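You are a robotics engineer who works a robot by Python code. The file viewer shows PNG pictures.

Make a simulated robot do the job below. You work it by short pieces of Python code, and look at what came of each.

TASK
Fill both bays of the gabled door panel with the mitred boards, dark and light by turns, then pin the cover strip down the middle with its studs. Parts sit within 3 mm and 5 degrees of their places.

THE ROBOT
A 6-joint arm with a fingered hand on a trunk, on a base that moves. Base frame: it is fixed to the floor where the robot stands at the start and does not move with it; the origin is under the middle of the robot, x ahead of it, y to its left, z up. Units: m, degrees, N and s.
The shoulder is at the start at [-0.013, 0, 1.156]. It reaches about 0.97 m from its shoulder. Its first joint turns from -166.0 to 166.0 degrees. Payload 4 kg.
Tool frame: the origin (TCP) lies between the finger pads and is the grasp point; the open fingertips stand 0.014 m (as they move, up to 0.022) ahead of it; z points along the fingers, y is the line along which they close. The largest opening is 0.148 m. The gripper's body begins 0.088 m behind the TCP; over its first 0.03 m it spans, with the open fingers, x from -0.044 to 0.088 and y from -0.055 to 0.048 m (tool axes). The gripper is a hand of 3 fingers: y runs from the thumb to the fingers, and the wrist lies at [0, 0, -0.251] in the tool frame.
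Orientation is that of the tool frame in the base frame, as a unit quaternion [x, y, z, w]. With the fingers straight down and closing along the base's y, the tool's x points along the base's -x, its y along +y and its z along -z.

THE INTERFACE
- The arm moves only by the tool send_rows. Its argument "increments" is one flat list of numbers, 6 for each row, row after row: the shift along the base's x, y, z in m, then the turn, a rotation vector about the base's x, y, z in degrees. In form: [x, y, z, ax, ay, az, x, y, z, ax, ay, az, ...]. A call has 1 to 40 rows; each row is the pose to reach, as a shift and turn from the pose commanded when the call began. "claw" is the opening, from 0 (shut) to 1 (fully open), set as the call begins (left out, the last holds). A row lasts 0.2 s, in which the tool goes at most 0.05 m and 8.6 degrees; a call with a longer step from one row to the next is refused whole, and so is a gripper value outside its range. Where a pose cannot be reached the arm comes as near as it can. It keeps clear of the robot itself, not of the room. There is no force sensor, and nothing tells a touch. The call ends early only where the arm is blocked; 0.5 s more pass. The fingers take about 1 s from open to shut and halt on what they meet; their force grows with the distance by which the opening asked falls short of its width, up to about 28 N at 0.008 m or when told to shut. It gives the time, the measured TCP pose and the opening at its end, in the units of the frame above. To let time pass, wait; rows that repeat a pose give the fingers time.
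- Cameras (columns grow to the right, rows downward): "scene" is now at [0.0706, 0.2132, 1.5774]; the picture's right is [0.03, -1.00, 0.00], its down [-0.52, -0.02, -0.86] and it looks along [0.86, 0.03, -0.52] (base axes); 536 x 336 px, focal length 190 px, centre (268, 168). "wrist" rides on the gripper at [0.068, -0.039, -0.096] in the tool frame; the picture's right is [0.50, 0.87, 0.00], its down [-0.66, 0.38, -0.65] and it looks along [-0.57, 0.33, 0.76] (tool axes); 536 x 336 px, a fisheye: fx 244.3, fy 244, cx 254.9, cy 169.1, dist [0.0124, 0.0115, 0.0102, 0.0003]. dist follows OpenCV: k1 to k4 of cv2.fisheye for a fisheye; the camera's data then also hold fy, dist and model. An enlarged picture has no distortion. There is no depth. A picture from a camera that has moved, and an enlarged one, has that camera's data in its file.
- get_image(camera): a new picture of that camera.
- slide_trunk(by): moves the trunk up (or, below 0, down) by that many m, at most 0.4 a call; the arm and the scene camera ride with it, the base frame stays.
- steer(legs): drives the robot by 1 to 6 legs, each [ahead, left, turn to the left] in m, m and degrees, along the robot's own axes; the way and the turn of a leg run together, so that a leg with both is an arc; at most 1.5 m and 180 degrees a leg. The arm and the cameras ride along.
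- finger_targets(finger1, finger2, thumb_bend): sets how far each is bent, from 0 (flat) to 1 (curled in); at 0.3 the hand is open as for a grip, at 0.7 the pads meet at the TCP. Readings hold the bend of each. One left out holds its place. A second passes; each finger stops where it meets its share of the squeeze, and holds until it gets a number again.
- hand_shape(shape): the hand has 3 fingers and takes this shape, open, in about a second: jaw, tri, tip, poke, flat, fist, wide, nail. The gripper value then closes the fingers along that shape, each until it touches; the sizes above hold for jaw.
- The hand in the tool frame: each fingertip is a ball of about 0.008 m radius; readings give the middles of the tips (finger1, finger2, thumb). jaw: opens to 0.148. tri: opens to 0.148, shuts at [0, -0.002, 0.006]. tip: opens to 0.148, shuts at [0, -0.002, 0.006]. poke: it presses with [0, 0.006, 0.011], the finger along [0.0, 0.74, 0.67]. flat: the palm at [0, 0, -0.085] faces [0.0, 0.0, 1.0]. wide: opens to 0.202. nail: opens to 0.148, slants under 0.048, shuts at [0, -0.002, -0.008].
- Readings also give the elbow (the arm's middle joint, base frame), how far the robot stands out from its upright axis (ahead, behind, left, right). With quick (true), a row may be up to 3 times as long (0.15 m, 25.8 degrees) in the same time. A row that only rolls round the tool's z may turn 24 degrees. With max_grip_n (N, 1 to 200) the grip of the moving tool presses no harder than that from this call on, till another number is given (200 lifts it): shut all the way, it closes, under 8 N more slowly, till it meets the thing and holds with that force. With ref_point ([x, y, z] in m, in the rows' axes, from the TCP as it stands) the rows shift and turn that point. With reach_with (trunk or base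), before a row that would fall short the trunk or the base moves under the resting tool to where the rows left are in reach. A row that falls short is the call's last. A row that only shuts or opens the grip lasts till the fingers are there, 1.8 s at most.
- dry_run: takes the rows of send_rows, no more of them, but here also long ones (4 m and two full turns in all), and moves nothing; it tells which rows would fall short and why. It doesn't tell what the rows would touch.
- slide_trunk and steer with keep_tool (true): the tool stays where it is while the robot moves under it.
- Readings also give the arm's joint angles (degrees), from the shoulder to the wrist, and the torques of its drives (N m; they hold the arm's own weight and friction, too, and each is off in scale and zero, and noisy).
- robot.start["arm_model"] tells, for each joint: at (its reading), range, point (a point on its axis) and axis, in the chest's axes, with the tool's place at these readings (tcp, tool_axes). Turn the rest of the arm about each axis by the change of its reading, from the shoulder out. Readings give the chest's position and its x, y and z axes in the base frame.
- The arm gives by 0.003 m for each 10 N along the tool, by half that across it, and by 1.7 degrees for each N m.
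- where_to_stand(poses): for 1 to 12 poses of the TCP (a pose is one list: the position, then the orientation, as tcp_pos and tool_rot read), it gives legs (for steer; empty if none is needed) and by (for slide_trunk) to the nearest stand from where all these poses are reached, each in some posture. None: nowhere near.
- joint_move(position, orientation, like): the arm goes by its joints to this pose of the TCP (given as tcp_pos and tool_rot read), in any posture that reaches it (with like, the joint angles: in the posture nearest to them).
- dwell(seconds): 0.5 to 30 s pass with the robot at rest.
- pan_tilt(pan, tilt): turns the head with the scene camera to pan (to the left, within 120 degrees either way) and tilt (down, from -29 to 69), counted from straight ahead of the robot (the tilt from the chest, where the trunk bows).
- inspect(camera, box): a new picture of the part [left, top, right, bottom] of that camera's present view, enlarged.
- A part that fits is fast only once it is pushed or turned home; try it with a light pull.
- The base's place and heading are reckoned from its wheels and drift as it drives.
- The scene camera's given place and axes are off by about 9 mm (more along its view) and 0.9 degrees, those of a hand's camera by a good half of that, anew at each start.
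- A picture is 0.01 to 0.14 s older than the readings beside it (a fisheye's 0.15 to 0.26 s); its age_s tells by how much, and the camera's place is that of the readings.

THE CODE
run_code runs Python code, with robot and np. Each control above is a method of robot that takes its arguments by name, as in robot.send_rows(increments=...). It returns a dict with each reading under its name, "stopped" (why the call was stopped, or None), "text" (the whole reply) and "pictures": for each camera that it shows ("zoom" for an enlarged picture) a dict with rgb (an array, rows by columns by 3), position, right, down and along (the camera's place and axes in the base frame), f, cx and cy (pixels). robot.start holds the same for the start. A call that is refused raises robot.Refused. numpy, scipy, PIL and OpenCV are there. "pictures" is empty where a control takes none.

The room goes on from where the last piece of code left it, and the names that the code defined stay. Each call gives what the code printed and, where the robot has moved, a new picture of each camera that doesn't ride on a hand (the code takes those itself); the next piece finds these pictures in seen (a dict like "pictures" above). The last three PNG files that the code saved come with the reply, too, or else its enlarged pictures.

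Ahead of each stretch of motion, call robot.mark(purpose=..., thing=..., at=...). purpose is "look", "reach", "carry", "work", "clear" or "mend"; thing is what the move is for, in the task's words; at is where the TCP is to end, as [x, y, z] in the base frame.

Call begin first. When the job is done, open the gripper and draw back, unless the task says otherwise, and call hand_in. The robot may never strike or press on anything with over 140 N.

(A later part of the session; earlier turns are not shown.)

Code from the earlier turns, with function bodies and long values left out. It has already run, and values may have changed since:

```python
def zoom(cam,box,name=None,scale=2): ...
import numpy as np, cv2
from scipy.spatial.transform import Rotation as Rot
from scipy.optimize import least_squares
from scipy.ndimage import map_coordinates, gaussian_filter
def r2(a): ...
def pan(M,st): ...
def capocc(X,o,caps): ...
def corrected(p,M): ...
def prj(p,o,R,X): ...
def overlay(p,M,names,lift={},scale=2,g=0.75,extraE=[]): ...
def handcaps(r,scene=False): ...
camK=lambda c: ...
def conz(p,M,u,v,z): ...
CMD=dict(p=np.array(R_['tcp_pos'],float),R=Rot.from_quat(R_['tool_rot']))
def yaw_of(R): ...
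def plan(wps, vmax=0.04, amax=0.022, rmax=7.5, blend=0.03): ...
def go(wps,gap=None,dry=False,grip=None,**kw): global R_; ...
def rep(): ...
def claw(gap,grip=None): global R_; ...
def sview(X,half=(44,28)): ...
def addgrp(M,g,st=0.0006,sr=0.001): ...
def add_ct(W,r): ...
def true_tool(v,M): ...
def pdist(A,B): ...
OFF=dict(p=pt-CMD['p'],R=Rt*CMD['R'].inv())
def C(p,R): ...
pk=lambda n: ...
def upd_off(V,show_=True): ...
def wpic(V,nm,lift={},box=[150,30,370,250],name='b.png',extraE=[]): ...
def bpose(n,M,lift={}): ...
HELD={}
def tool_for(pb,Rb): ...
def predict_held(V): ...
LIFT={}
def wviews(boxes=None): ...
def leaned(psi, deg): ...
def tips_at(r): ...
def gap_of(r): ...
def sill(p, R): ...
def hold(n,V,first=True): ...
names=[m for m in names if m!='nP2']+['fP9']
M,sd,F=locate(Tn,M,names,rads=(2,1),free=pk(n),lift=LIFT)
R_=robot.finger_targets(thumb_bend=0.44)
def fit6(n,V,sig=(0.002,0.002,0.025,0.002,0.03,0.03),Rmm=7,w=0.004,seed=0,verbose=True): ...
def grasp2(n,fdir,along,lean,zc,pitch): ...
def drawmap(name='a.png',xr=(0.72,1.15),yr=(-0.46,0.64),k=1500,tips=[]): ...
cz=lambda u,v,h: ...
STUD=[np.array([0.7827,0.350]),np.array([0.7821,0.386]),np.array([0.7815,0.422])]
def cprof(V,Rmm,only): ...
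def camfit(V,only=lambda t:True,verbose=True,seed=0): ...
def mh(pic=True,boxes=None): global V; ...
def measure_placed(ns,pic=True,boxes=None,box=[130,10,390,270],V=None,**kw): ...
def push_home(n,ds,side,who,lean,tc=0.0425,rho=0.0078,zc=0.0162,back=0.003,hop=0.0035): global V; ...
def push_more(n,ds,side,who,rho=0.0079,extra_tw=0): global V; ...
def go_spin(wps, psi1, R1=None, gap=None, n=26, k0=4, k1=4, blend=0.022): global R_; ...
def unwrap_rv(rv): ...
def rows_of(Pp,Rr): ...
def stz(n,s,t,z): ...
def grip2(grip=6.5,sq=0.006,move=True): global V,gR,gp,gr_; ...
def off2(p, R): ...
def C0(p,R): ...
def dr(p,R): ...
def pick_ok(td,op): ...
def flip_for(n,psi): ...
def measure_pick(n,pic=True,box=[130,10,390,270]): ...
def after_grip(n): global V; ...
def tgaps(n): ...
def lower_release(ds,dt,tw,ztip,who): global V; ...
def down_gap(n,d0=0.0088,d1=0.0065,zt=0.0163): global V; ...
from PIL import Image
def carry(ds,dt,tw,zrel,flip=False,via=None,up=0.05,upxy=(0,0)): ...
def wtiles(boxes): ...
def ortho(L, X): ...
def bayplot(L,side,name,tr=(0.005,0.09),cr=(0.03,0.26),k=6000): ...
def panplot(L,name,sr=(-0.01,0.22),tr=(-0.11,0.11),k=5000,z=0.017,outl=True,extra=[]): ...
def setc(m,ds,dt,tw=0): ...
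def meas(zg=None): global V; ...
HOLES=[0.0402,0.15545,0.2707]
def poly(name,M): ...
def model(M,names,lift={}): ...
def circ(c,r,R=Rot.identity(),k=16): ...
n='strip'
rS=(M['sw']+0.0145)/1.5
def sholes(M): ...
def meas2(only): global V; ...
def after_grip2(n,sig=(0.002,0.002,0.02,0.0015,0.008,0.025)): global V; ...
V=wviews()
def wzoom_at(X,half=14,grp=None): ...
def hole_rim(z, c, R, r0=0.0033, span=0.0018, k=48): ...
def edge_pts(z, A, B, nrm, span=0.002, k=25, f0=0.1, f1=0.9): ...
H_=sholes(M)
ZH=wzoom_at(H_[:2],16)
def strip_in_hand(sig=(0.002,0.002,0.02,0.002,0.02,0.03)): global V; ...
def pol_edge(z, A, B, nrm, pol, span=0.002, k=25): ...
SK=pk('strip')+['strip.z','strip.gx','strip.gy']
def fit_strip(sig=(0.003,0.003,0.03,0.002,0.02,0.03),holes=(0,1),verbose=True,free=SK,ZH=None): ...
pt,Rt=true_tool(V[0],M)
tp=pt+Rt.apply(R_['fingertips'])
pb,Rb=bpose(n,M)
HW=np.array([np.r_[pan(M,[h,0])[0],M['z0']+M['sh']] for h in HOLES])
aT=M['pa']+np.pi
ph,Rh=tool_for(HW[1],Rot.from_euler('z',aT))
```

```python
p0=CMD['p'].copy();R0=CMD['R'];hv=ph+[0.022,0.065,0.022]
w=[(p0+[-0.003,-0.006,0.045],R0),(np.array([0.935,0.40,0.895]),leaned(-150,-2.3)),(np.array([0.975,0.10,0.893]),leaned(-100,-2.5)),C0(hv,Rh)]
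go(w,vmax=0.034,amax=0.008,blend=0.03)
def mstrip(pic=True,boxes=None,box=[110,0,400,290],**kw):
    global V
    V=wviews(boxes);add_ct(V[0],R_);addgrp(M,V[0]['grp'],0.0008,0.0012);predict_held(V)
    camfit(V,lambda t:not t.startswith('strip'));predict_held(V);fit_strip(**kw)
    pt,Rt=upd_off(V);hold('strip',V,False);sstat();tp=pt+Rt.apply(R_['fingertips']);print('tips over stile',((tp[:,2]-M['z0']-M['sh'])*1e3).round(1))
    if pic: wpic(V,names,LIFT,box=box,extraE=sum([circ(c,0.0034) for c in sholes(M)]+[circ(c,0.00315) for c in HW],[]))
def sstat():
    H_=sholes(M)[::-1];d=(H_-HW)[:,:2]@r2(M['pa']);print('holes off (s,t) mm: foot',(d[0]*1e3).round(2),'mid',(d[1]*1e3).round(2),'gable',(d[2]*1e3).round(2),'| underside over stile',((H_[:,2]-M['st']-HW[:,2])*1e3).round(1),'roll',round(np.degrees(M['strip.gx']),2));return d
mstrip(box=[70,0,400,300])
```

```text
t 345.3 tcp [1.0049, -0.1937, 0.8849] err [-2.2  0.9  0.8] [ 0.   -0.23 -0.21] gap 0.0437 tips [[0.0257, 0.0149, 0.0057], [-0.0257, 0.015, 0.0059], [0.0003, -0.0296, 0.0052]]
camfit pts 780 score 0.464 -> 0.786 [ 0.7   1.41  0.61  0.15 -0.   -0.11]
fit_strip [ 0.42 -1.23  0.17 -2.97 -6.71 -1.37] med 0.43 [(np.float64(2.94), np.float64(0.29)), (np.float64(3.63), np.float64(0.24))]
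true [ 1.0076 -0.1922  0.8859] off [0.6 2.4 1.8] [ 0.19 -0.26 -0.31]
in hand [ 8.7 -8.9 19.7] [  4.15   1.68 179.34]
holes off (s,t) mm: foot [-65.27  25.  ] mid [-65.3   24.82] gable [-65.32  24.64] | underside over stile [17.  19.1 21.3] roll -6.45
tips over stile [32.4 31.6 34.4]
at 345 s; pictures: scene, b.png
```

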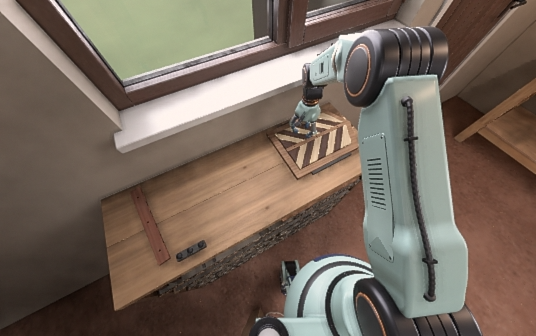

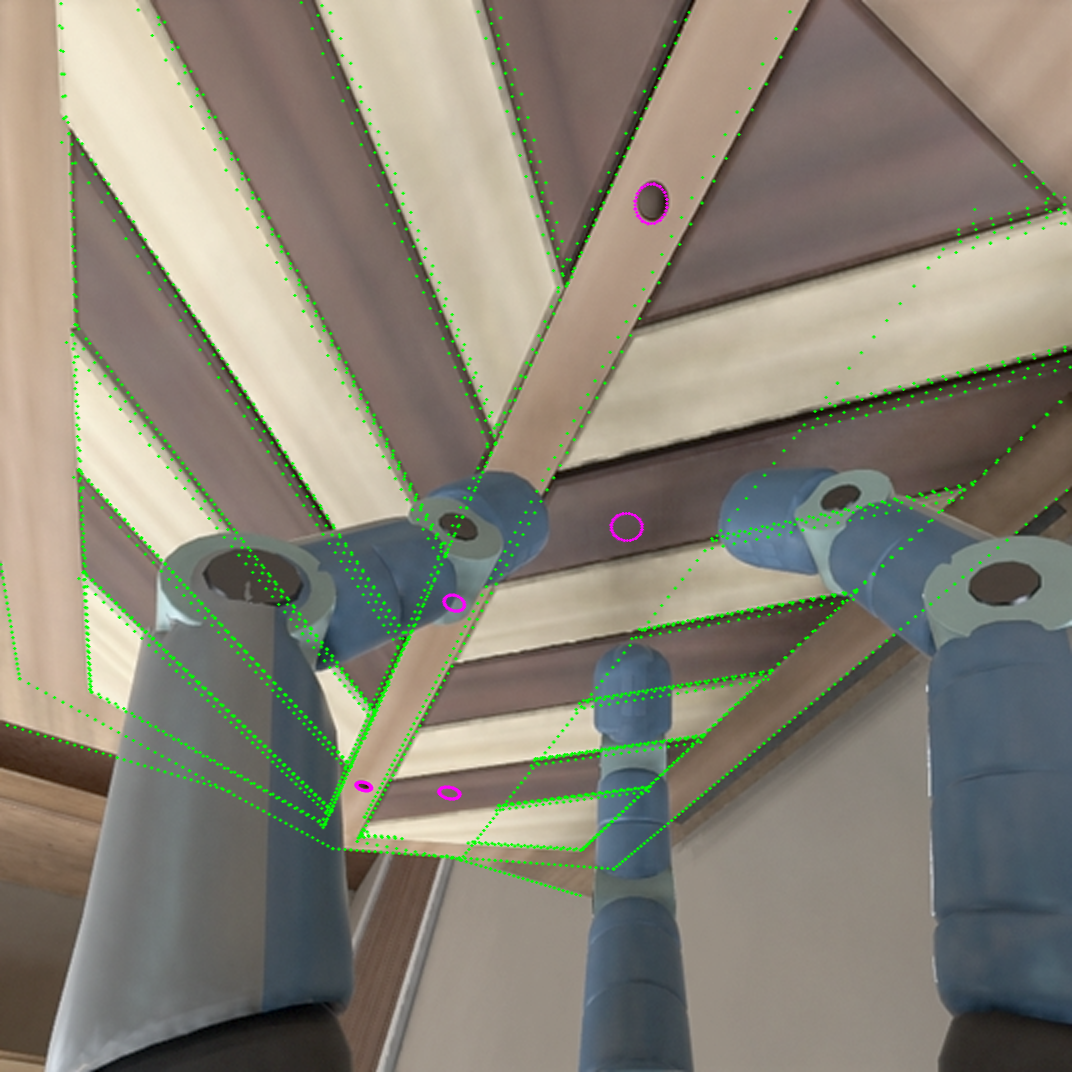

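```python
HELD.clear()
for k_ in('.z','.gx','.gy'):M['strip'+k_]=0.
M['strip.x'],M['strip.y'],M['strip.a']=0.93,0.5,0.05
z=sview([0.90,0.47,0.83],half=(90,57));SV1=z
ex_=sum([circ(np.r_[s_,M['z0']+0.0265],0.009) for s_ in STUD],[])
Image.fromarray(overlay(z,M,names,LIFT,extraE=ex_)).save('a.png')
z2=sview([0.80,0.41,0.83],half=(35,22));Image.fromarray(overlay(z2,M,names,LIFT,extraE=ex_)).save('b.png')
```

```text
at 345 s; pictures: a.png, b.png
```

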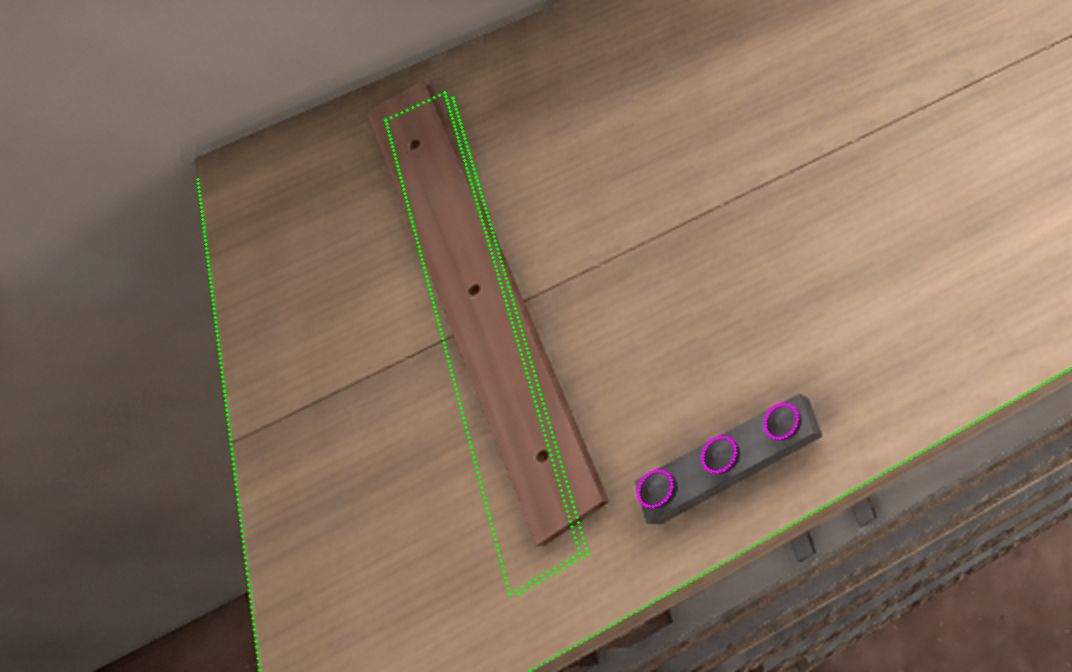

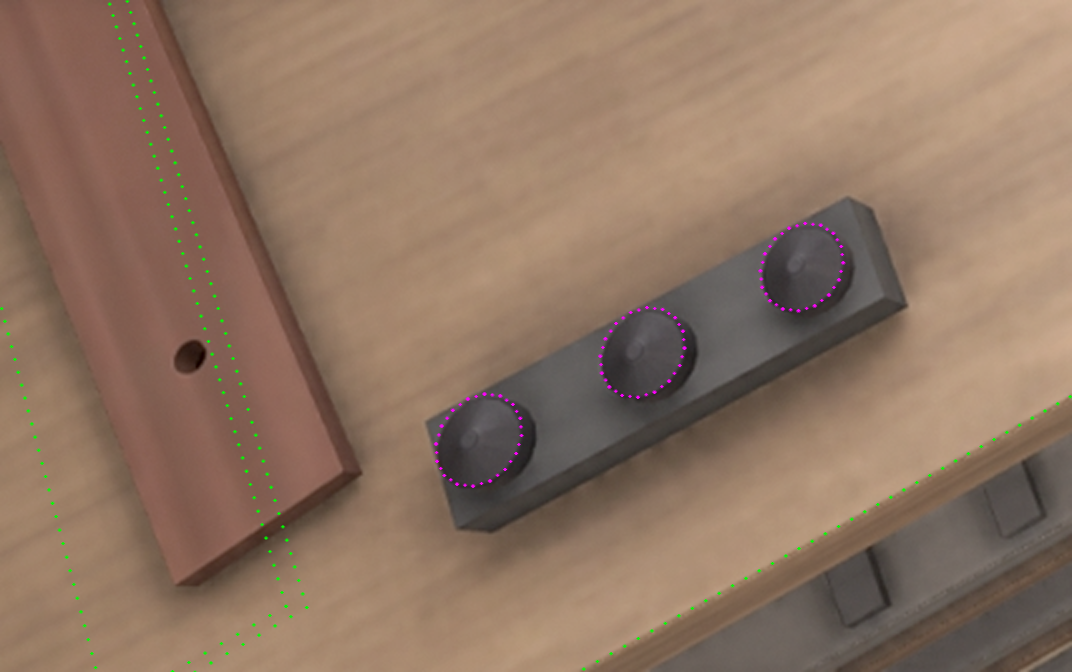

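```python
Hs=np.array([conz(SV1,M,u/2,v/2,M['z0']+M['st']) for u,v in[(415,144),(474,290),(543,456)]]);print(Hs.round(4))
M['strip.x'],M['strip.y']=Hs[:,:2].mean(0);M['strip.a']=np.arctan2(*(Hs[0]-Hs[2])[1::-1]);print(np.degrees(M['strip.a']))
camfit(V);pt,Rt=upd_off(V)
ZH=wzoom_at(HW[[0,2]],18)
for z,c in zip(ZH,HW[[0,2]]):
    cc,r,e=hole_rim(z,c,Rot.identity(),r0=0.00315);print(((cc[:2]-[M['px'],M['py']])@r2(M['pa'])*1e3).round(2),round(r*1e3,2),round(e,2))
TL=wtiles([[x,y,x+70,y+70] for x in(110,160,210,260,310) for y in(130,180)]+[[60,0,220,160],[180,0,340,160],[280,0,440,160]])
im=panplot(TL,'a.png',sr=(0.0,0.33),tr=(-0.11,0.11),k=4500,extra=[(h,0) for h in HOLES])
B_=np.array([[0,0],[0,M['bl']]])@r2(M['ba']).T+[M['bx'],M['by']];print(B_)
```

```text
[[1.0608 0.5127 0.8298]
 [0.9466 0.4969 0.8298]
 [0.8324 0.4801 0.8298]]
8.123436580727297
camfit pts 1189 score 0.794 -> 0.837 [0.81 1.01 0.62 0.21 0.01 0.01]
true [ 1.0079 -0.1924  0.8858] off [0.8 2.2 1.7] [ 0.25 -0.25 -0.19]
[39.9  -0.05] 3.08 0.02
[2.696e+02 7.000e-02] 3.03 0.04
[[ 0.74902296 -0.4589097 ]
 [ 0.72984704  0.63983543]]
at 345 s; pictures: a.png
```

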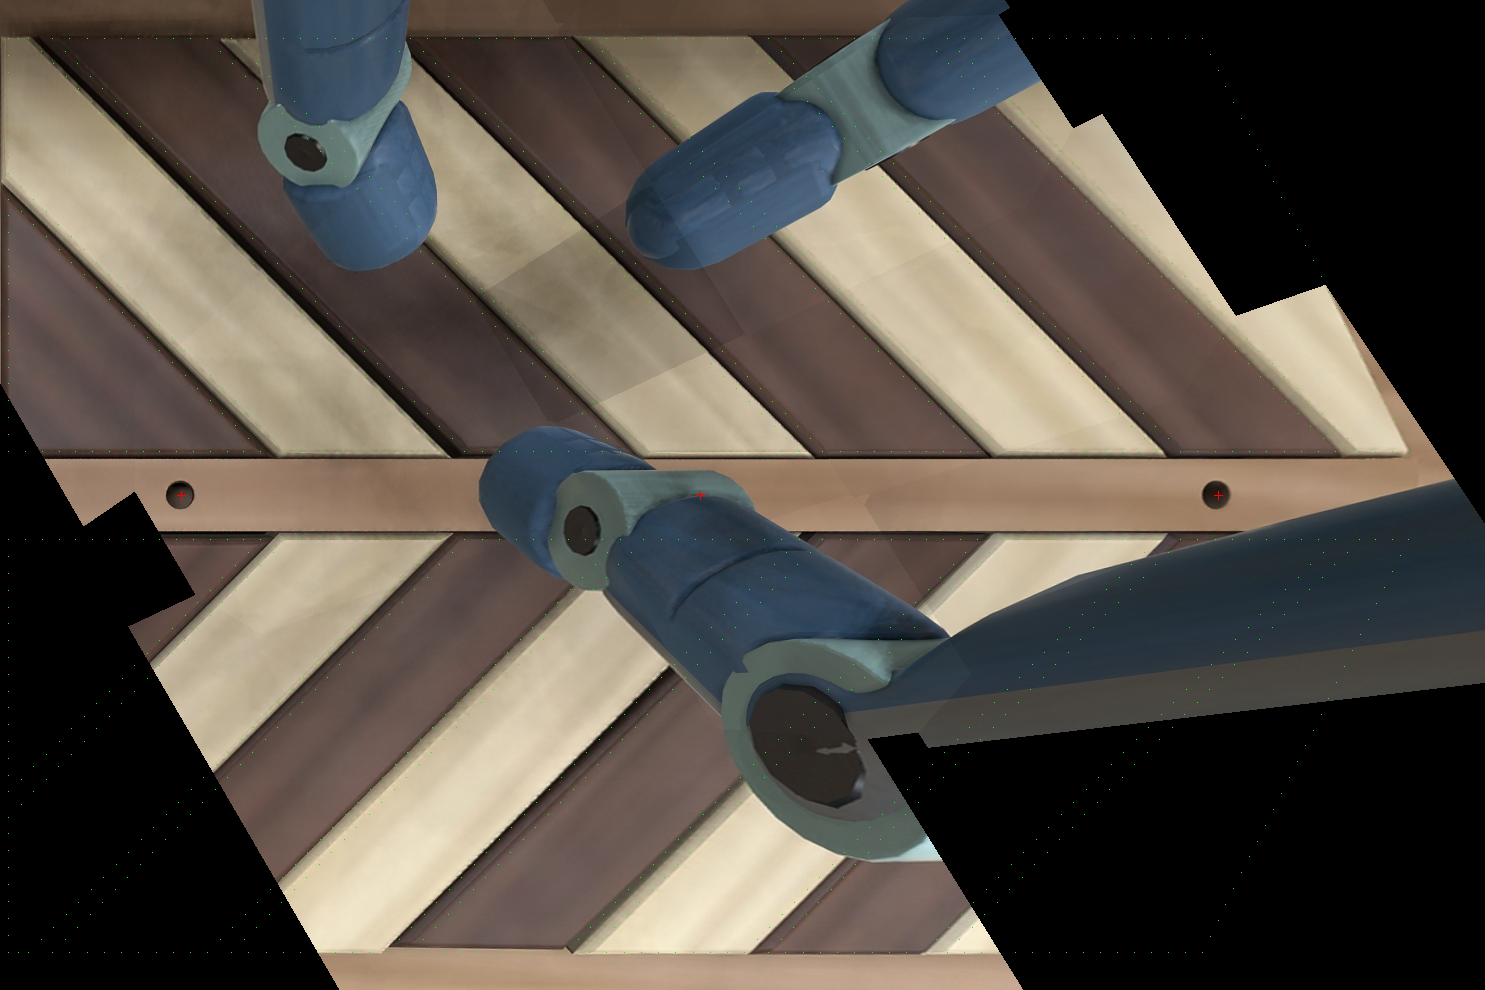

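```python
HOLES=[0.0400,0.15525,0.2705];HW=np.array([np.r_[pan(M,[h,0])[0],M['z0']+M['sh']] for h in HOLES])
def strip_tool(x,y,a,zc=0.0103,lean=0):
    ey=np.r_[-np.sin(a),np.cos(a),0];return np.r_[x,y,M['z0']+zc+0.0058]-ey*(rS/4),leaned(np.degrees(a)-180,lean)
gS,Rg=strip_tool(M['strip.x'],M['strip.y'],M['strip.a']);print(gS,sill(gS,Rg))
robot.mark(purpose="mend",thing="cover strip",at=list(map(float,gS)))
w=[(CMD['p']+[-0.01,0.05,0.008],CMD['R']),C0(gS+[0,-0.02,0.045],Rg),C0(gS+[0,0,0.004],Rg)]
go(w,gap=gap_of(rS+0.009),vmax=0.042,amax=0.014,blend=0.022);print(R_['joint torques'])
V=wviews();add_ct(V[0],R_);camfit(V,lambda t:t.startswith('strip'));fit_strip(sig=(0.003,0.003,0.03,0.002,0.003,0.003));pt,Rt=upd_off(V)
tp=pt+Rt.apply(R_['fingertips']);pb,Rb=bpose(n,M);print('tips in part',(Rb.inv().apply(tp-pb)*1e3).round(1).tolist(),'z',round(M[n+'.z']*1e3,1))
Z=wpic(V,names,LIFT,box=[110,0,400,290],extraE=sum([circ(c,0.0034) for c in sholes(M)],[]),name='a.png')
```

```text
[0.94785881 0.48787305 0.83642887] [0.141, 0.141]
t 349.9 tcp [0.9435, 0.4872, 0.8396] err [-0.4 -0.5  0.8] [-0.13  0.22  0.02] gap 0.0725 tips [[0.0379, 0.0217, 0.0057], [-0.0383, 0.0222, 0.0057], [-0.0007, -0.0438, 0.0062]]
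[-1.79, -25.42, -1.35, -6.61, -0.05, 0.06, 0.08]
camfit pts 221 score 0.135 -> 0.716 [ 0.78 -1.53  2.07 -0.12 -0.03 -0.06]
fit_strip [-0.24 -0.06 -0.02 -0.16 -0.06  0.04] med 0.21 [(np.float64(3.39), np.float64(0.04)), (np.float64(3.51), np.float64(0.04))]
true [0.9462 0.4859 0.8415] off [ 2.2 -1.8  2.7] [-0.25  0.09 -0.02]
tips in part [[36.2, -32.2, 15.7], [-40.0, -32.7, 15.8], [-2.5, 33.3, 14.9]] z -0.2
at 350 s; pictures: scene, a.png
```

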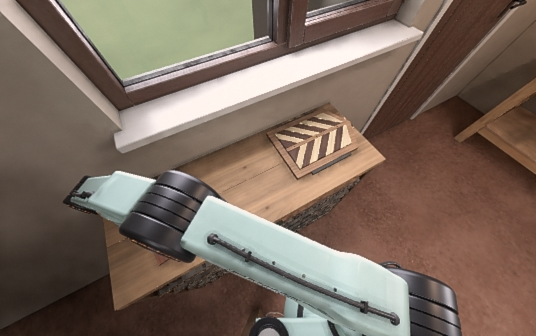

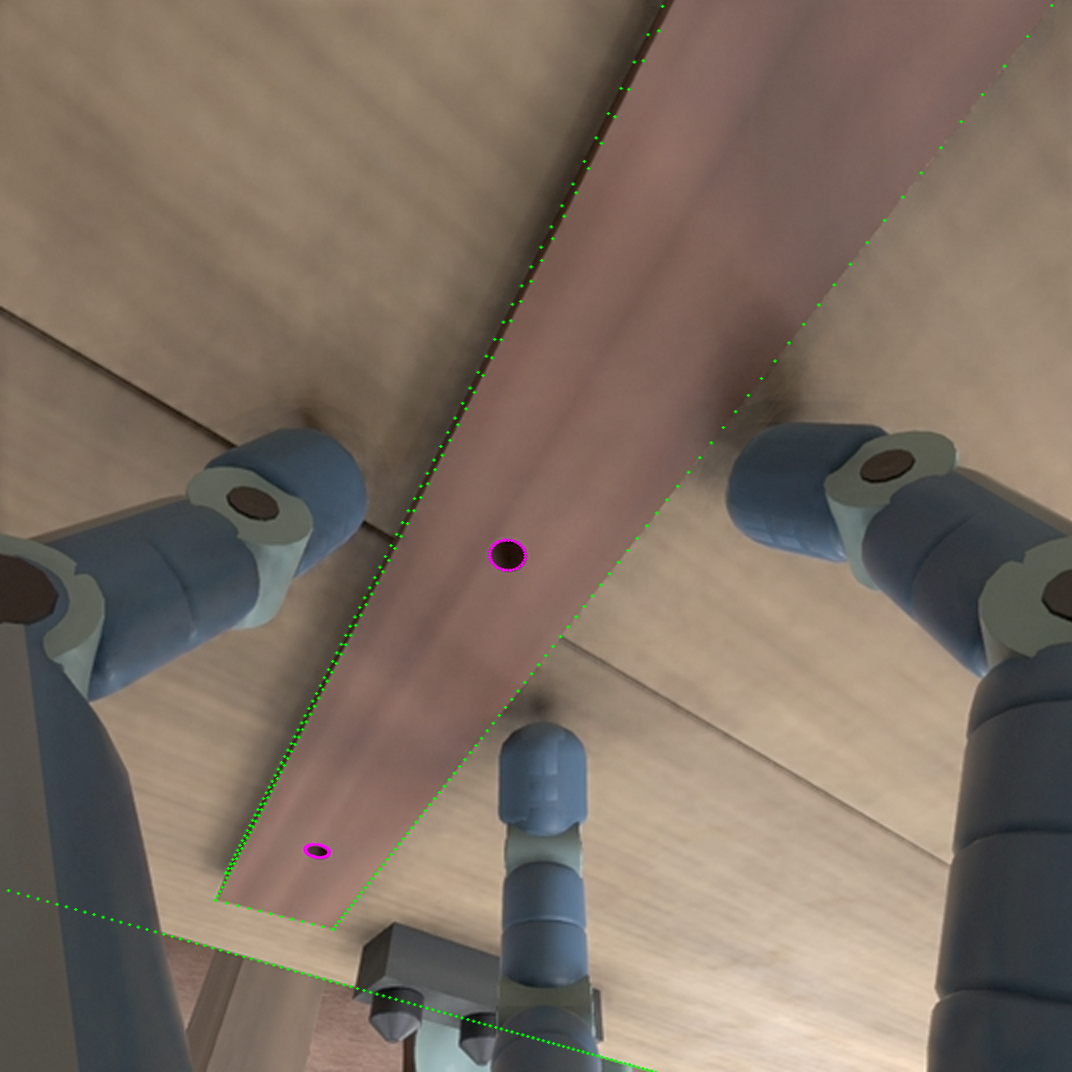

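```python
for k_ in('.z','.gx','.gy'):M['strip'+k_]=0.
p_,R_g=strip_tool(M['strip.x'],M['strip.y'],M['strip.a'],zc=0.0105)
go([C(p_,R_g)],vmax=0.004,amax=0.004);print(R_['joint torques'])
claw(gap_of(rS-0.003),grip=3);print(R_['joint torques'])
edge=lambda y:0.74902+(y+0.45891)*(0.72985-0.74902)/(0.63984+0.45891)
SP=[(0.957,0.492,26),(0.95,0.38,58),(0.87,0.21,79),(0.785,0.085,88),(edge(0.0)+0.019-0.002,0.0,91)]
WP=[strip_tool(x,y,np.radians(a),zc=0.0108) for x,y,a in SP]
for p,R in WP:print(p.round(4),(off2(p,R)*1e3).round(1))
def ccmd(i):
    p,R=WP[i];o=off2(p,R);o[2]=[0.0026,0.0024,0.0020,0.0017,0.0015][i];return p-o,R
w=[ccmd(i) for i in range(5)]
Pp,Rr=plan(w,vmax=0.03,amax=0.007,blend=0.05,rmax=6)
hold_=np.array([[0.770,0.338],[0.794,0.338],[0.794,0.434],[0.770,0.434]]);panp=np.array([[0.828,-0.40],[1.1,-0.40],[1.1,-0.063],[0.828,-0.063]])
mins=[]
for p,R in zip(Pp,Rr):
    a=np.radians(yaw_of(R)+180);c=p[:2]+[0.002,0]+np.array([-np.sin(a),np.cos(a)])*rS/4;N=dict(M);N.update({'strip.x':c[0],'strip.y':c[1],'strip.a':a});Q=poly('strip',N)
    mins.append((pdist(Q,hold_),pdist(Q,panp),1.135-Q[:,0].max(),c[0]-edge(c[1])))
print(len(Pp),np.array(mins).min(0).round(4));go(w,dry=True,vmax=0.03,amax=0.007,blend=0.05,rmax=6)
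```

```text
t 350.8 tcp [0.9456, 0.4896, 0.8348] err [ 0.2 -0.   0.8] [-0.01 -0.01  0.14] gap 0.0725 tips [[0.0382, 0.0217, 0.0071], [-0.0383, 0.0222, 0.0057], [-0.0007, -0.0438, 0.0062]]
[-2.39, -22.96, -1.25, -6.47, -0.04, 0.08, 0.13]
t 352.1 tcp [0.9459, 0.4899, 0.8343] err [0.5 0.3 0.3] [-0.01 -0.01  0.14] gap 0.0527 tips [[0.028, 0.0172, 0.0053], [-0.0266, 0.0171, 0.006], [-0.0002, -0.0339, 0.0057]]
[-2.5, -23.79, -1.54, -6.29, -0.2, 0.02, 0.1]
[0.9608 0.4841 0.8369] [4.  0.5 1.6]
[0.9574 0.3754 0.8369] [3.4 1.  1.6]
[0.8786 0.2083 0.8369] [2.4 1.1 1.6]
[0.7938 0.0847 0.8369] [1.8 1.1 1.6]
[7.668e-01 2.000e-04 8.369e-01] [1.3 1.  1.6]
27 [0.0075 0.0201 0.0279 0.0176]
27 rows ok
at 352 s; pictures: scene
```

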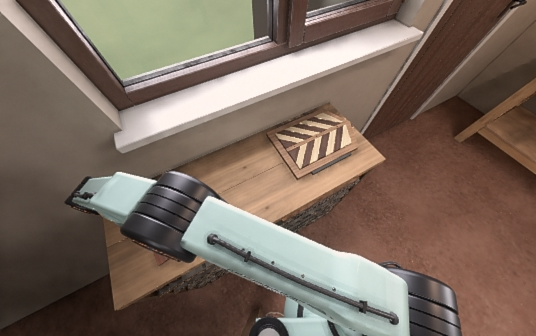

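```python
SP[0]=(0.964,0.496,28);SP[1]=(0.955,0.38,58);WP=[strip_tool(x,y,np.radians(a),zc=0.0108) for x,y,a in SP];w=[ccmd(i) for i in range(5)]
hold(n,V);HELD['p']=np.array([0.001,-0.0088,0.0163])
robot.mark(purpose="carry",thing="cover strip, slid to the bench's edge for a deeper grip",at=list(map(float,WP[-1][0])))
go(w,vmax=0.03,amax=0.007,blend=0.05,rmax=6);print(R_['joint torques'])
OFF['p']=np.array([0.0013,0.001,0.0015])
V=wviews();add_ct(V[0],R_);g=V[0]['grp'];addgrp(M,g);pt,Rt=true_tool(V[0],M);d=CMD['p']+OFF['p']-pt;print(d)
for i in range(3):M[g+'.t%d'%i]+=d[i]*0.5
predict_held(V)
Z=wpic(V,names,LIFT,box=[110,0,400,290],extraE=sum([circ(c,0.0034) for c in sholes(M)],[]),name='a.png')
```

```text
in hand [  1.8 -10.6  21.1] [ 2.3000e-01 -1.2000e-01  1.7999e+02]
t 357.9 tcp [0.7658, 0.0017, 0.835] err [ 0.4  2.5 -0.4] [ 0.   -0.16 -0.03] gap 0.0523 tips [[0.0285, 0.0165, 0.0057], [-0.0269, 0.0158, 0.0049], [0.0005, -0.0352, 0.0049]]
[-1.35, -13.7, -1.18, -1.75, -0.23, 0.15, 0.16]
[ 0.00050086 -0.00117672  0.00238316]
at 358 s; pictures: scene, a.png
```

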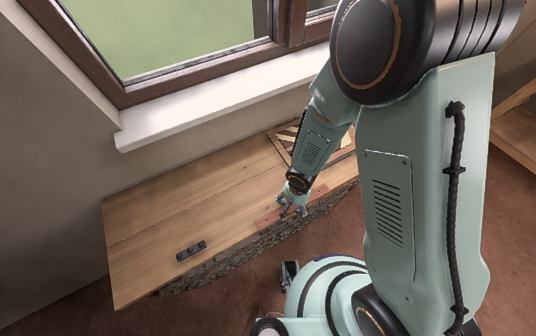

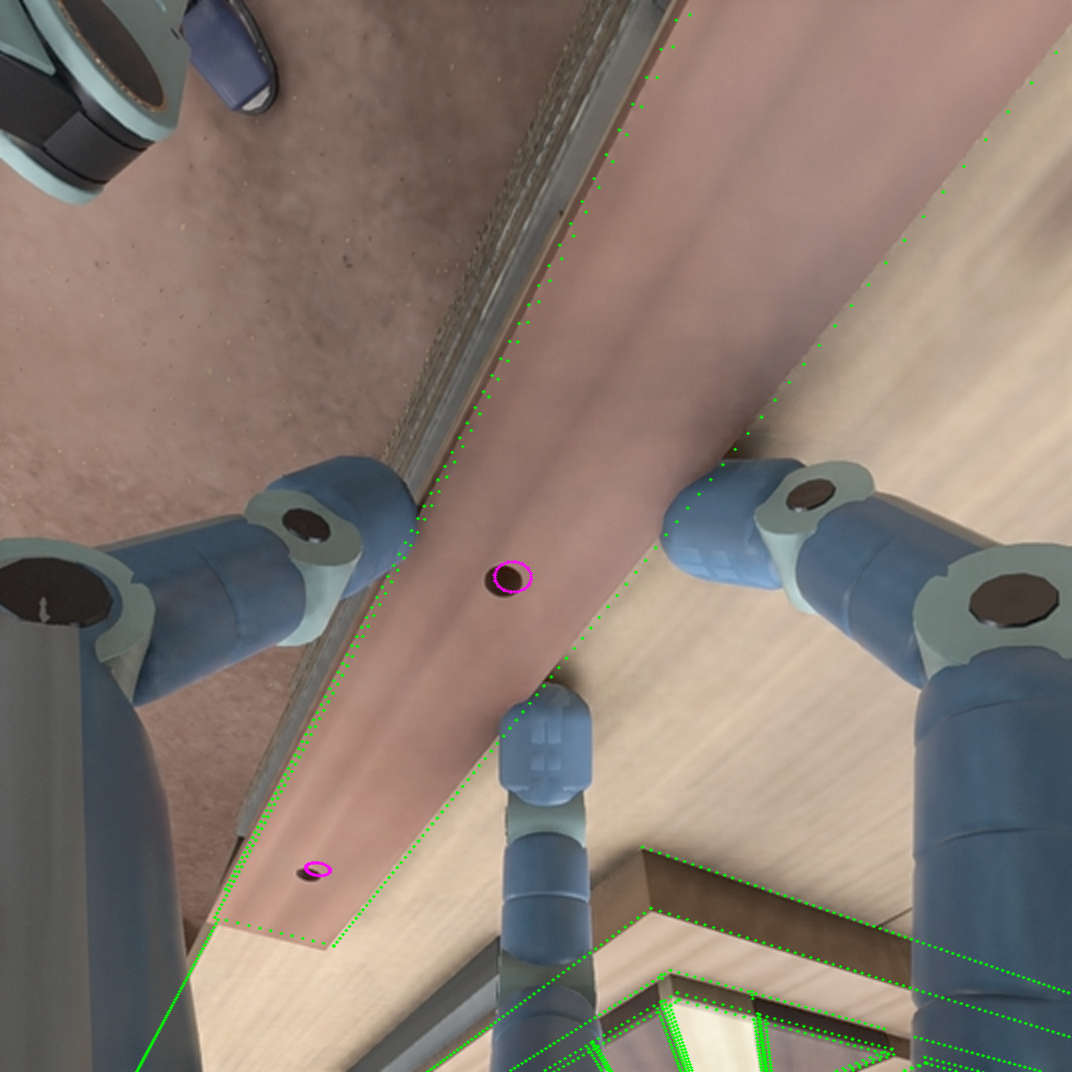

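```python
V=wviews([[120,0,260,130],[240,0,380,130],[130,130,270,290],[250,130,390,290],[240,220,400,336],[40,50,170,190]]);add_ct(V[0],R_);g2_=V[0]['grp'];addgrp(M,g2_)
for k_ in camK(g):M[g2_+k_[len(g):]]=M[k_]
camfit(V,lambda t:not t.startswith('strip'));predict_held(V);M['strip.x']-=0.001
fit_strip(sig=(0.003,0.003,0.03,0.002,0.01,0.003));pt,Rt=upd_off(V);hold(n,V)
tp=pt+Rt.apply(R_['fingertips']);pb,Rb=bpose(n,M);print('tips in part',(Rb.inv().apply(tp-pb)*1e3).round(1).tolist(),'z',round(M[n+'.z']*1e3,1),'overhang',edge(M['strip.y'])-(M['strip.x']-0.019),np.degrees(M['strip.a']))
Z=wpic(V,names,LIFT,box=[110,0,400,290],extraE=sum([circ(c,0.0034) for c in sholes(M)],[]),name='a.png')
Z=wpic(V,names,LIFT,box=[160,200,230,300],name='b.png')
Z=wpic(V,names,LIFT,box=[220,20,290,140],name='c.png')
```

```text
camfit pts 322 score 0.457 -> 0.806 [ 1.87 -2.32 -0.86 -0.05  0.01 -0.01]
fit_strip [-0.34 -1.39 -0.31  0.68 -0.09 -0.43] med 0.19 [(np.float64(3.47), np.float64(0.04)), (np.float64(3.54), np.float64(0.03))]
true [ 0.7681 -0.0011  0.8337] off [ 2.6 -0.2 -1.7] [-0.09 -0.24  0.01]
in hand [ -0.4 -10.2  15.6] [  0.33   0.31 179.69]
tips in part [[29.0, -26.4, 10.2], [-26.5, -26.0, 10.7], [0.7, 25.1, 10.6]] z -2.3 overhang 0.002052516077954203 90.69315808345414
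at 358 s; pictures: a.png, b.png, c.png
```

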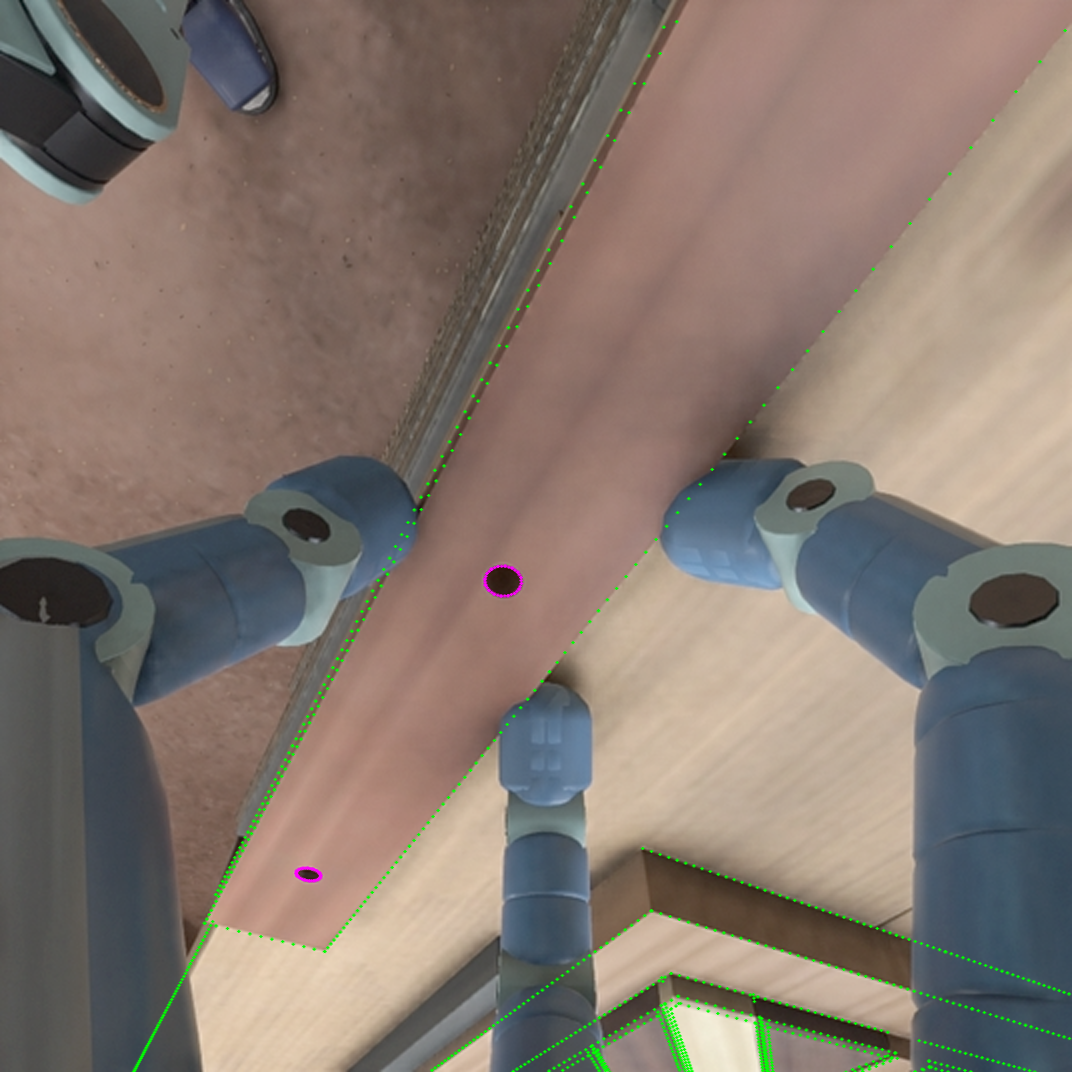

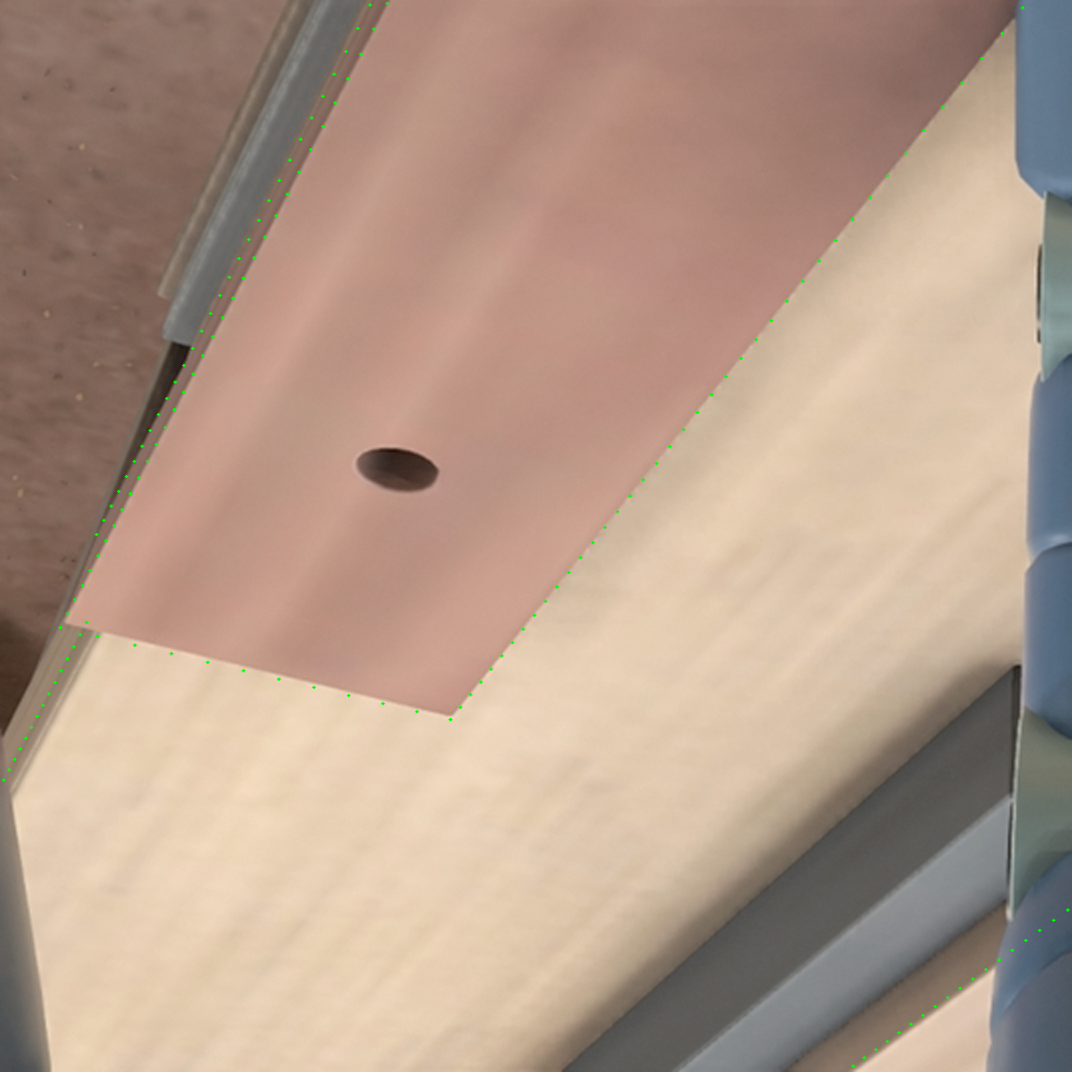

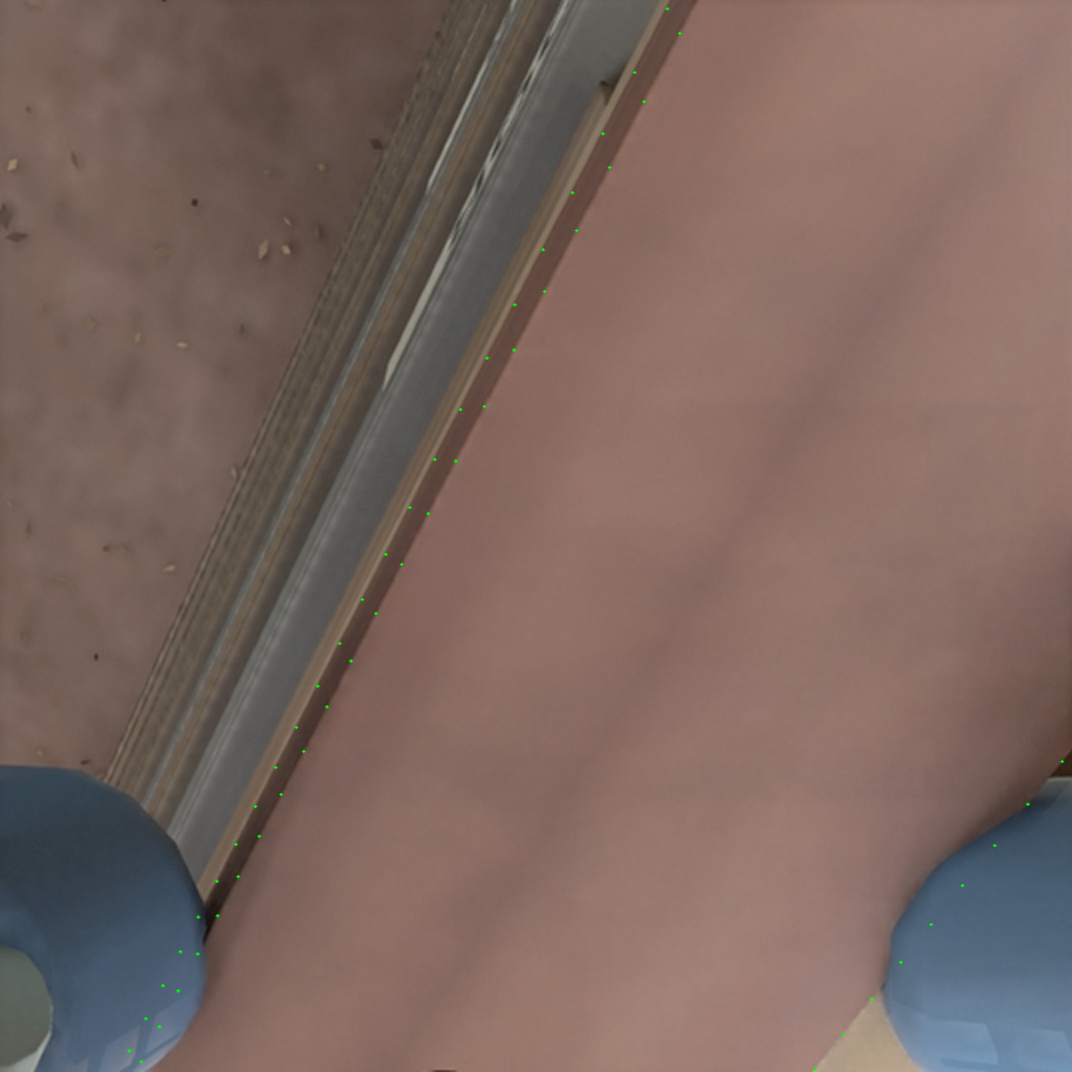

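```python
OFF['p'][2]+=0.0023;M[V[0]['grp']+'.t2']+=0.0023
for k_ in('.z','.gx','.gy'):M['strip'+k_]=0.
go([(CMD['p']+[-0.005,0,0],CMD['R'])],vmax=0.003,amax=0.003);print(R_['joint torques'])
M['strip.x']-=0.005
claw(gap_of(0.040))
aS=M['strip.a'];ey=np.r_[-np.sin(aS),np.cos(aS),0];R9=leaned(np.degrees(aS)-180,9);rc=0.0356
mid=np.r_[M['strip.x'],M['strip.y'],M['z0']+0.0097]-ey*(M['sw']/2+0.0073);p9=mid-R9.apply(tips_at(rc)[:2].mean(0))
print(p9,((p9+R9.apply(tips_at(0.04)))-[M['strip.x'],M['strip.y'],M['z0']]).round(4))
go([C(p9,R9)],vmax=0.004,amax=0.004,rmax=4);print(R_['joint torques'])
V=wviews();add_ct(V[0],R_);g=V[0]['grp'];addgrp(M,g);pt,Rt=true_tool(V[0],M);d=CMD['p']+OFF['p']-pt
for i in range(3):M[g+'.t%d'%i]+=d[i]
fit_strip(sig=(0.003,0.003,0.03,0.002,0.003,0.003));pt,Rt=true_tool(V[0],M)
tp=pt+Rt.apply(R_['fingertips']);pb,Rb=bpose(n,M);print('tips in part',(Rb.inv().apply(tp-pb)*1e3).round(1).tolist(),'z',round(M[n+'.z']*1e3,1),'overhang',edge(M['strip.y'])-(M['strip.x']-0.019),np.degrees(M['strip.a']))
Z=wpic(V,names,LIFT,box=[110,0,400,290],extraE=sum([circ(c,0.0034) for c in sholes(M)],[]),name='a.png')
```

```text
t 358.8 tcp [0.7602, -0.0007, 0.8347] err [-0.2  0.1 -0.7] [ 0.    0.   -0.03] gap 0.0523 tips [[0.0285, 0.0165, 0.0057], [-0.0269, 0.0158, 0.0049], [0.0005, -0.0352, 0.0049]]
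[-0.35, -13.23, -1.38, -1.37, -0.25, 0.13, 0.2]
t 359.9 tcp [0.7601, -0.0006, 0.8348] err [-0.3  0.2 -0.6] [ 0.    0.   -0.03] gap 0.0646 tips [[0.0354, 0.0199, 0.0061], [-0.034, 0.02, 0.0061], [-0.0006, -0.0401, 0.0058]]
[ 0.76085625 -0.0015573   0.83297293] [[ 0.0281  0.035   0.01  ]
 [ 0.0289 -0.0343  0.01  ]
 [-0.0307 -0.0004  0.0007]]
Traceback (most recent call last):
  File "code237", line 9, in <module>
    go([C(p9,R9)],vmax=0.004,amax=0.004,rmax=4);print(R_['joint torques'])
    ~~^^^^^^^^^^^^^^^^^^^^^^^^^^^^^^^^^^^^^^^^^
  File "code24", line 30, in go
    if not d['text'].startswith('every'): raise RuntimeError(d['text'])
                                          ^^^^^^^^^^^^^^^^^^^^^^^^^^^^^
RuntimeError: would fall short: row 2, 3, 4 (row 2: the arm can't take that pose from this posture; short by 0.001 m and 3.0 degrees; another posture of the arm reaches the last pose; with reach_with the robot looks for a place from which the rows are in reach)
fingertips at the last pose, as now bent (base frame): [[0.778, 0.034, 0.83], [0.779, -0.035, 0.83], [0.719, -0.001, 0.821]]
at 360 s; pictures: scene
```

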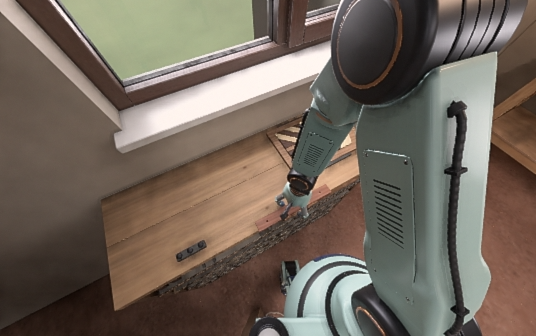

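```python
print(R_['joint angles'] if 'joint angles' in R_ else list(R_.keys()))
print([ (j['range']) for j in robot.start['arm_model']['joints']] if 'joints' in robot.start['arm_model'] else robot.start['arm_model'])
for dy in(0,-0.04,-0.08,-0.12,-0.16,-0.2,-0.245):
    q=CMD['p']+[-0.0175*dy,dy,0];inc=list(q-CMD['p'])+[0,0,0]+list(q-CMD['p']+[0,0,-0.002])+list(np.degrees((R9*CMD['R'].inv()).as_rotvec()))
    print(dy,robot.dry_run(increments=[float(x) for x in inc])['text'].split('\n')[0][:130])
```

```text
[-21.3, 32.6, 0.0, 140.1, -40.6, 2.9, 33.7]
{'at': [39.29, 24.96, 0.0, 89.41, 3.88, 61.52, -131.03], 'range': [[-164.0, 164.0], [-84.0, 118.0], [0.0, 0.0], [2.0, 147.0], [-164.0, 164.0], [-115.0, 115.0], [-172.0, 172.0]], 'point': [[0.03, 0.0, -0.1675], [0.03, 0.0, 0.0], [0.0667, -0.03, 0.1018], [0.179, -0.1219, 0.3234], [0.2691, -0.1956, 0.3124], [0.4347, -0.3312, 0.2155], [0.4413, -0.3312, 0.1458]], 'axis': [[0.0, 0.0, -1.0], [0.6333, 0.7739, 0.0], [0.0, 0.0, 0.0], [0.6333, 0.7739, 0.0], [0.705, -0.5769, -0.4125], [0.6534, 0.7545, 0.0617], [0.0939, 0.0, -0.9956]], 'slides': [False, False, False, False, False, False, False], 'tcp': [0.4583, -0.3312, -0.0341], 'tool_axes': [[-0.9956, -0.0001, -0.0939], [-0.0001, 1.0, 0.0], [0.0939, 0.0, -0.9956]]}
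0 would fall short: row 2 (row 2: the arm can't take that pose from this posture; short by 0.002 m and 9.0 degrees; another posture 
-0.04 would fall short: row 2 (row 2: the arm can't take that pose from this posture; short by 0.002 m and 8.0 degrees; another posture 
-0.08 every row is in reach
-0.12 would fall short: row 2 (row 2: the arm can't take that pose from this posture; short by 0.002 m and 6.0 degrees; another posture 
-0.16 would fall short: row 2 (row 2: the arm can't take that pose from this posture; short by 0.001 m and 4.0 degrees; another posture 
-0.2 every row is in reach
-0.245 every row is in reach
at 360 s; pictures: scene
```

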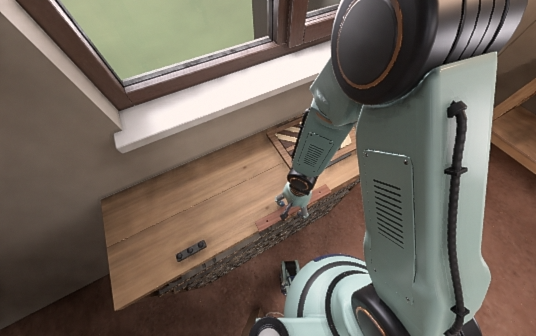

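```python
AM=robot.start['arm_model'];print([k_ for k_ in R_ if k_ not in('text','pictures')]);ch=R_['chest'] if 'chest' in R_ else None;print(ch)
def fk(q):
    p=np.array(AM['tcp']);R=Rot.from_matrix(np.array(AM['tool_axes']).T)
    for i in range(6,-1,-1):
        ax=np.array(AM['axis'][i])
        if np.linalg.norm(ax)<0.5:continue
        Q=Rot.from_rotvec(ax/np.linalg.norm(ax)*np.radians(q[i]-AM['at'][i]));c=np.array(AM['point'][i]);p=c+Q.apply(p-c);R=Q*R
    return p,R
q0=np.array(R_['joint angles']);pc,Rc_=fk(q0);Rw=Rot.from_quat(R_['tool_rot'])*Rc_.inv();tw=np.array(R_['tcp_pos'])-Rw.apply(pc);print(tw,Rw.as_euler('xyz',degrees=True))
def ik(p,R,q):
    idx=[0,1,3,4,5,6]
    def f(x):
        qq=np.array(q,float);qq[idx]=x;a,b=fk(qq);return np.r_[(tw+Rw.apply(a)-p)*10,((Rw*b)*R.inv()).as_rotvec()]
    s=least_squares(f,np.array(q,float)[idx]);qq=np.array(q,float);qq[idx]=s.x;return qq
q=q0.copy()
for dy in np.arange(0,-0.31,-0.03):
    p=CMD['p']+[-0.0175*dy,dy,0];q=ik(p,CMD['R'],q);o=[q.round(0)]
    if dy<-0.17:
        qq=q.copy()
        for l in(2,4,6,7.5,9):qq=ik(p,leaned(-89.3,l),qq)
        o.append(qq.round(0))
    print(round(dy,2),*o)
```

```text
['stopped', 'clock', 'tcp_pos', 'tool_rot', 'finger_gap', 'shape', 'bend', 'fingertips', 'joint angles', 'joint torques', 'elbow', "joints allow a turn about the tool's z of", 'trunk travel left (down, up)', 'robot x, y, heading', 'stands out', 'chest position', 'chest axes', 'head pan, tilt']
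None
[0.42448095 0.04250696 1.15917215] [ -0.09583761   5.44172416 -27.10076681]
0.0 [-21.  32.   0. 140. -39.   3.  32.]
-0.03 [-16.  32.   0. 139. -25.   3.  13.]
-0.06 [-11.  33.   0. 138. -13.   4.  -5.]
-0.09 [ -6.  33.   0. 136.  -5.   6. -17.]
-0.12 [ -1.  33.   0. 134.  -0.   7. -26.]
-0.15 [  3.  34.   0. 131.   2.   9. -33.]
-0.18 [  7.  35.   0. 128.   4.  11. -38.] [  10.   34.    0.  134.   94.    7. -131.]
-0.21 [ 10.  36.   0. 125.   4.  14. -43.] [  14.   35.    0.  130.   71.    8. -112.]
-0.24 [ 13.  37.   0. 121.   5.  16. -46.] [ 17.  36.   0. 127.  55.  10. -99.]
-0.27 [ 16.  39.   0. 117.   5.  19. -49.] [ 20.  37.   0. 123.  44.  12. -91.]
-0.3 [ 19.  40.   0. 113.   5.  22. -52.] [ 23.  39.   0. 118.  37.  15. -86.]
at 360 s; pictures: none, as the robot has not moved
```

```python
claw(gap_of(rS-0.003),grip=3)
dy=-0.262
robot.mark(purpose="carry",thing="cover strip, slid along the bench's edge",at=list(map(float,CMD['p']+[-0.0175*dy,dy,0])))
go([(CMD['p']+[-0.0175*dy+0.001,dy,0],CMD['R'])],vmax=0.024,amax=0.007);print(R_['joint torques'],R_['joint angles'])
V=wviews([[120,0,260,130],[240,0,380,130],[130,130,270,290],[250,130,390,290],[240,220,400,336],[360,100,500,260]]);add_ct(V[0],R_);g=V[0]['grp'];addgrp(M,g);pt,Rt=true_tool(V[0],M);d=CMD['p']+OFF['p']-pt;print(d)
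for i in range(3):M[g+'.t%d'%i]+=d[i]
predict_held(V);camfit(V,lambda t:not t.startswith('strip'));predict_held(V)
fit_strip(sig=(0.003,0.003,0.03,0.002,0.01,0.003));pt,Rt=upd_off(V);hold(n,V)
tp=pt+Rt.apply(R_['fingertips']);pb,Rb=bpose(n,M);print('tips in part',(Rb.inv().apply(tp-pb)*1e3).round(1).tolist(),'z',round(M[n+'.z']*1e3,1),'overhang',edge(M['strip.y'])-(M['strip.x']-0.019),np.degrees(M['strip.a']))
Z=wpic(V,names,LIFT,box=[110,0,400,290],extraE=sum([circ(c,0.0034) for c in sholes(M)],[]),name='a.png')
```

```text
t 361.0 tcp [0.7602, -0.0006, 0.8347] err [-0.2  0.2 -0.7] [ 0.    0.   -0.03] gap 0.0521 tips [[0.0263, 0.0174, 0.0045], [-0.0276, 0.0174, 0.0052], [0.0002, -0.0338, 0.0053]]
t 364.5 tcp [0.766, -0.2613, 0.8358] err [-0.   1.5  0.4] [ 0.   -0.16 -0.03] gap 0.052 tips [[0.0263, 0.0174, 0.0045], [-0.0276, 0.0174, 0.0052], [0.0002, -0.0338, 0.0053]]
[0.55, -16.83, -1.22, -3.51, -0.22, 0.11, 0.19] [15.7, 37.9, 0.0, 118.5, 5.0, 18.3, -48.4]
[ 0.00273391 -0.0011358  -0.00110801]
camfit pts 501 score 0.603 -> 0.739 [ 0.84  0.75 -0.59  0.08  0.07 -0.1 ]
fit_strip [ 0.73 -0.01 -0.13 -0.53 -0.15  0.09] med 0.22 [(np.float64(3.36), np.float64(0.05)), (np.float64(3.51), np.float64(0.02))]
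true [ 0.7665 -0.2611  0.8364] off [0.5 1.7 1. ] [ 0.06 -0.07 -0.1 ]
in hand [-0.4 -9.4 16.1] [  0.48   0.21 179.56]
tips in part [[26.8, -26.5, 12.0], [-27.0, -26.9, 11.1], [0.4, 24.5, 10.6]] z -0.1 overhang 0.007435513009097727 90.45844093319242
at 365 s; pictures: scene, a.png
```

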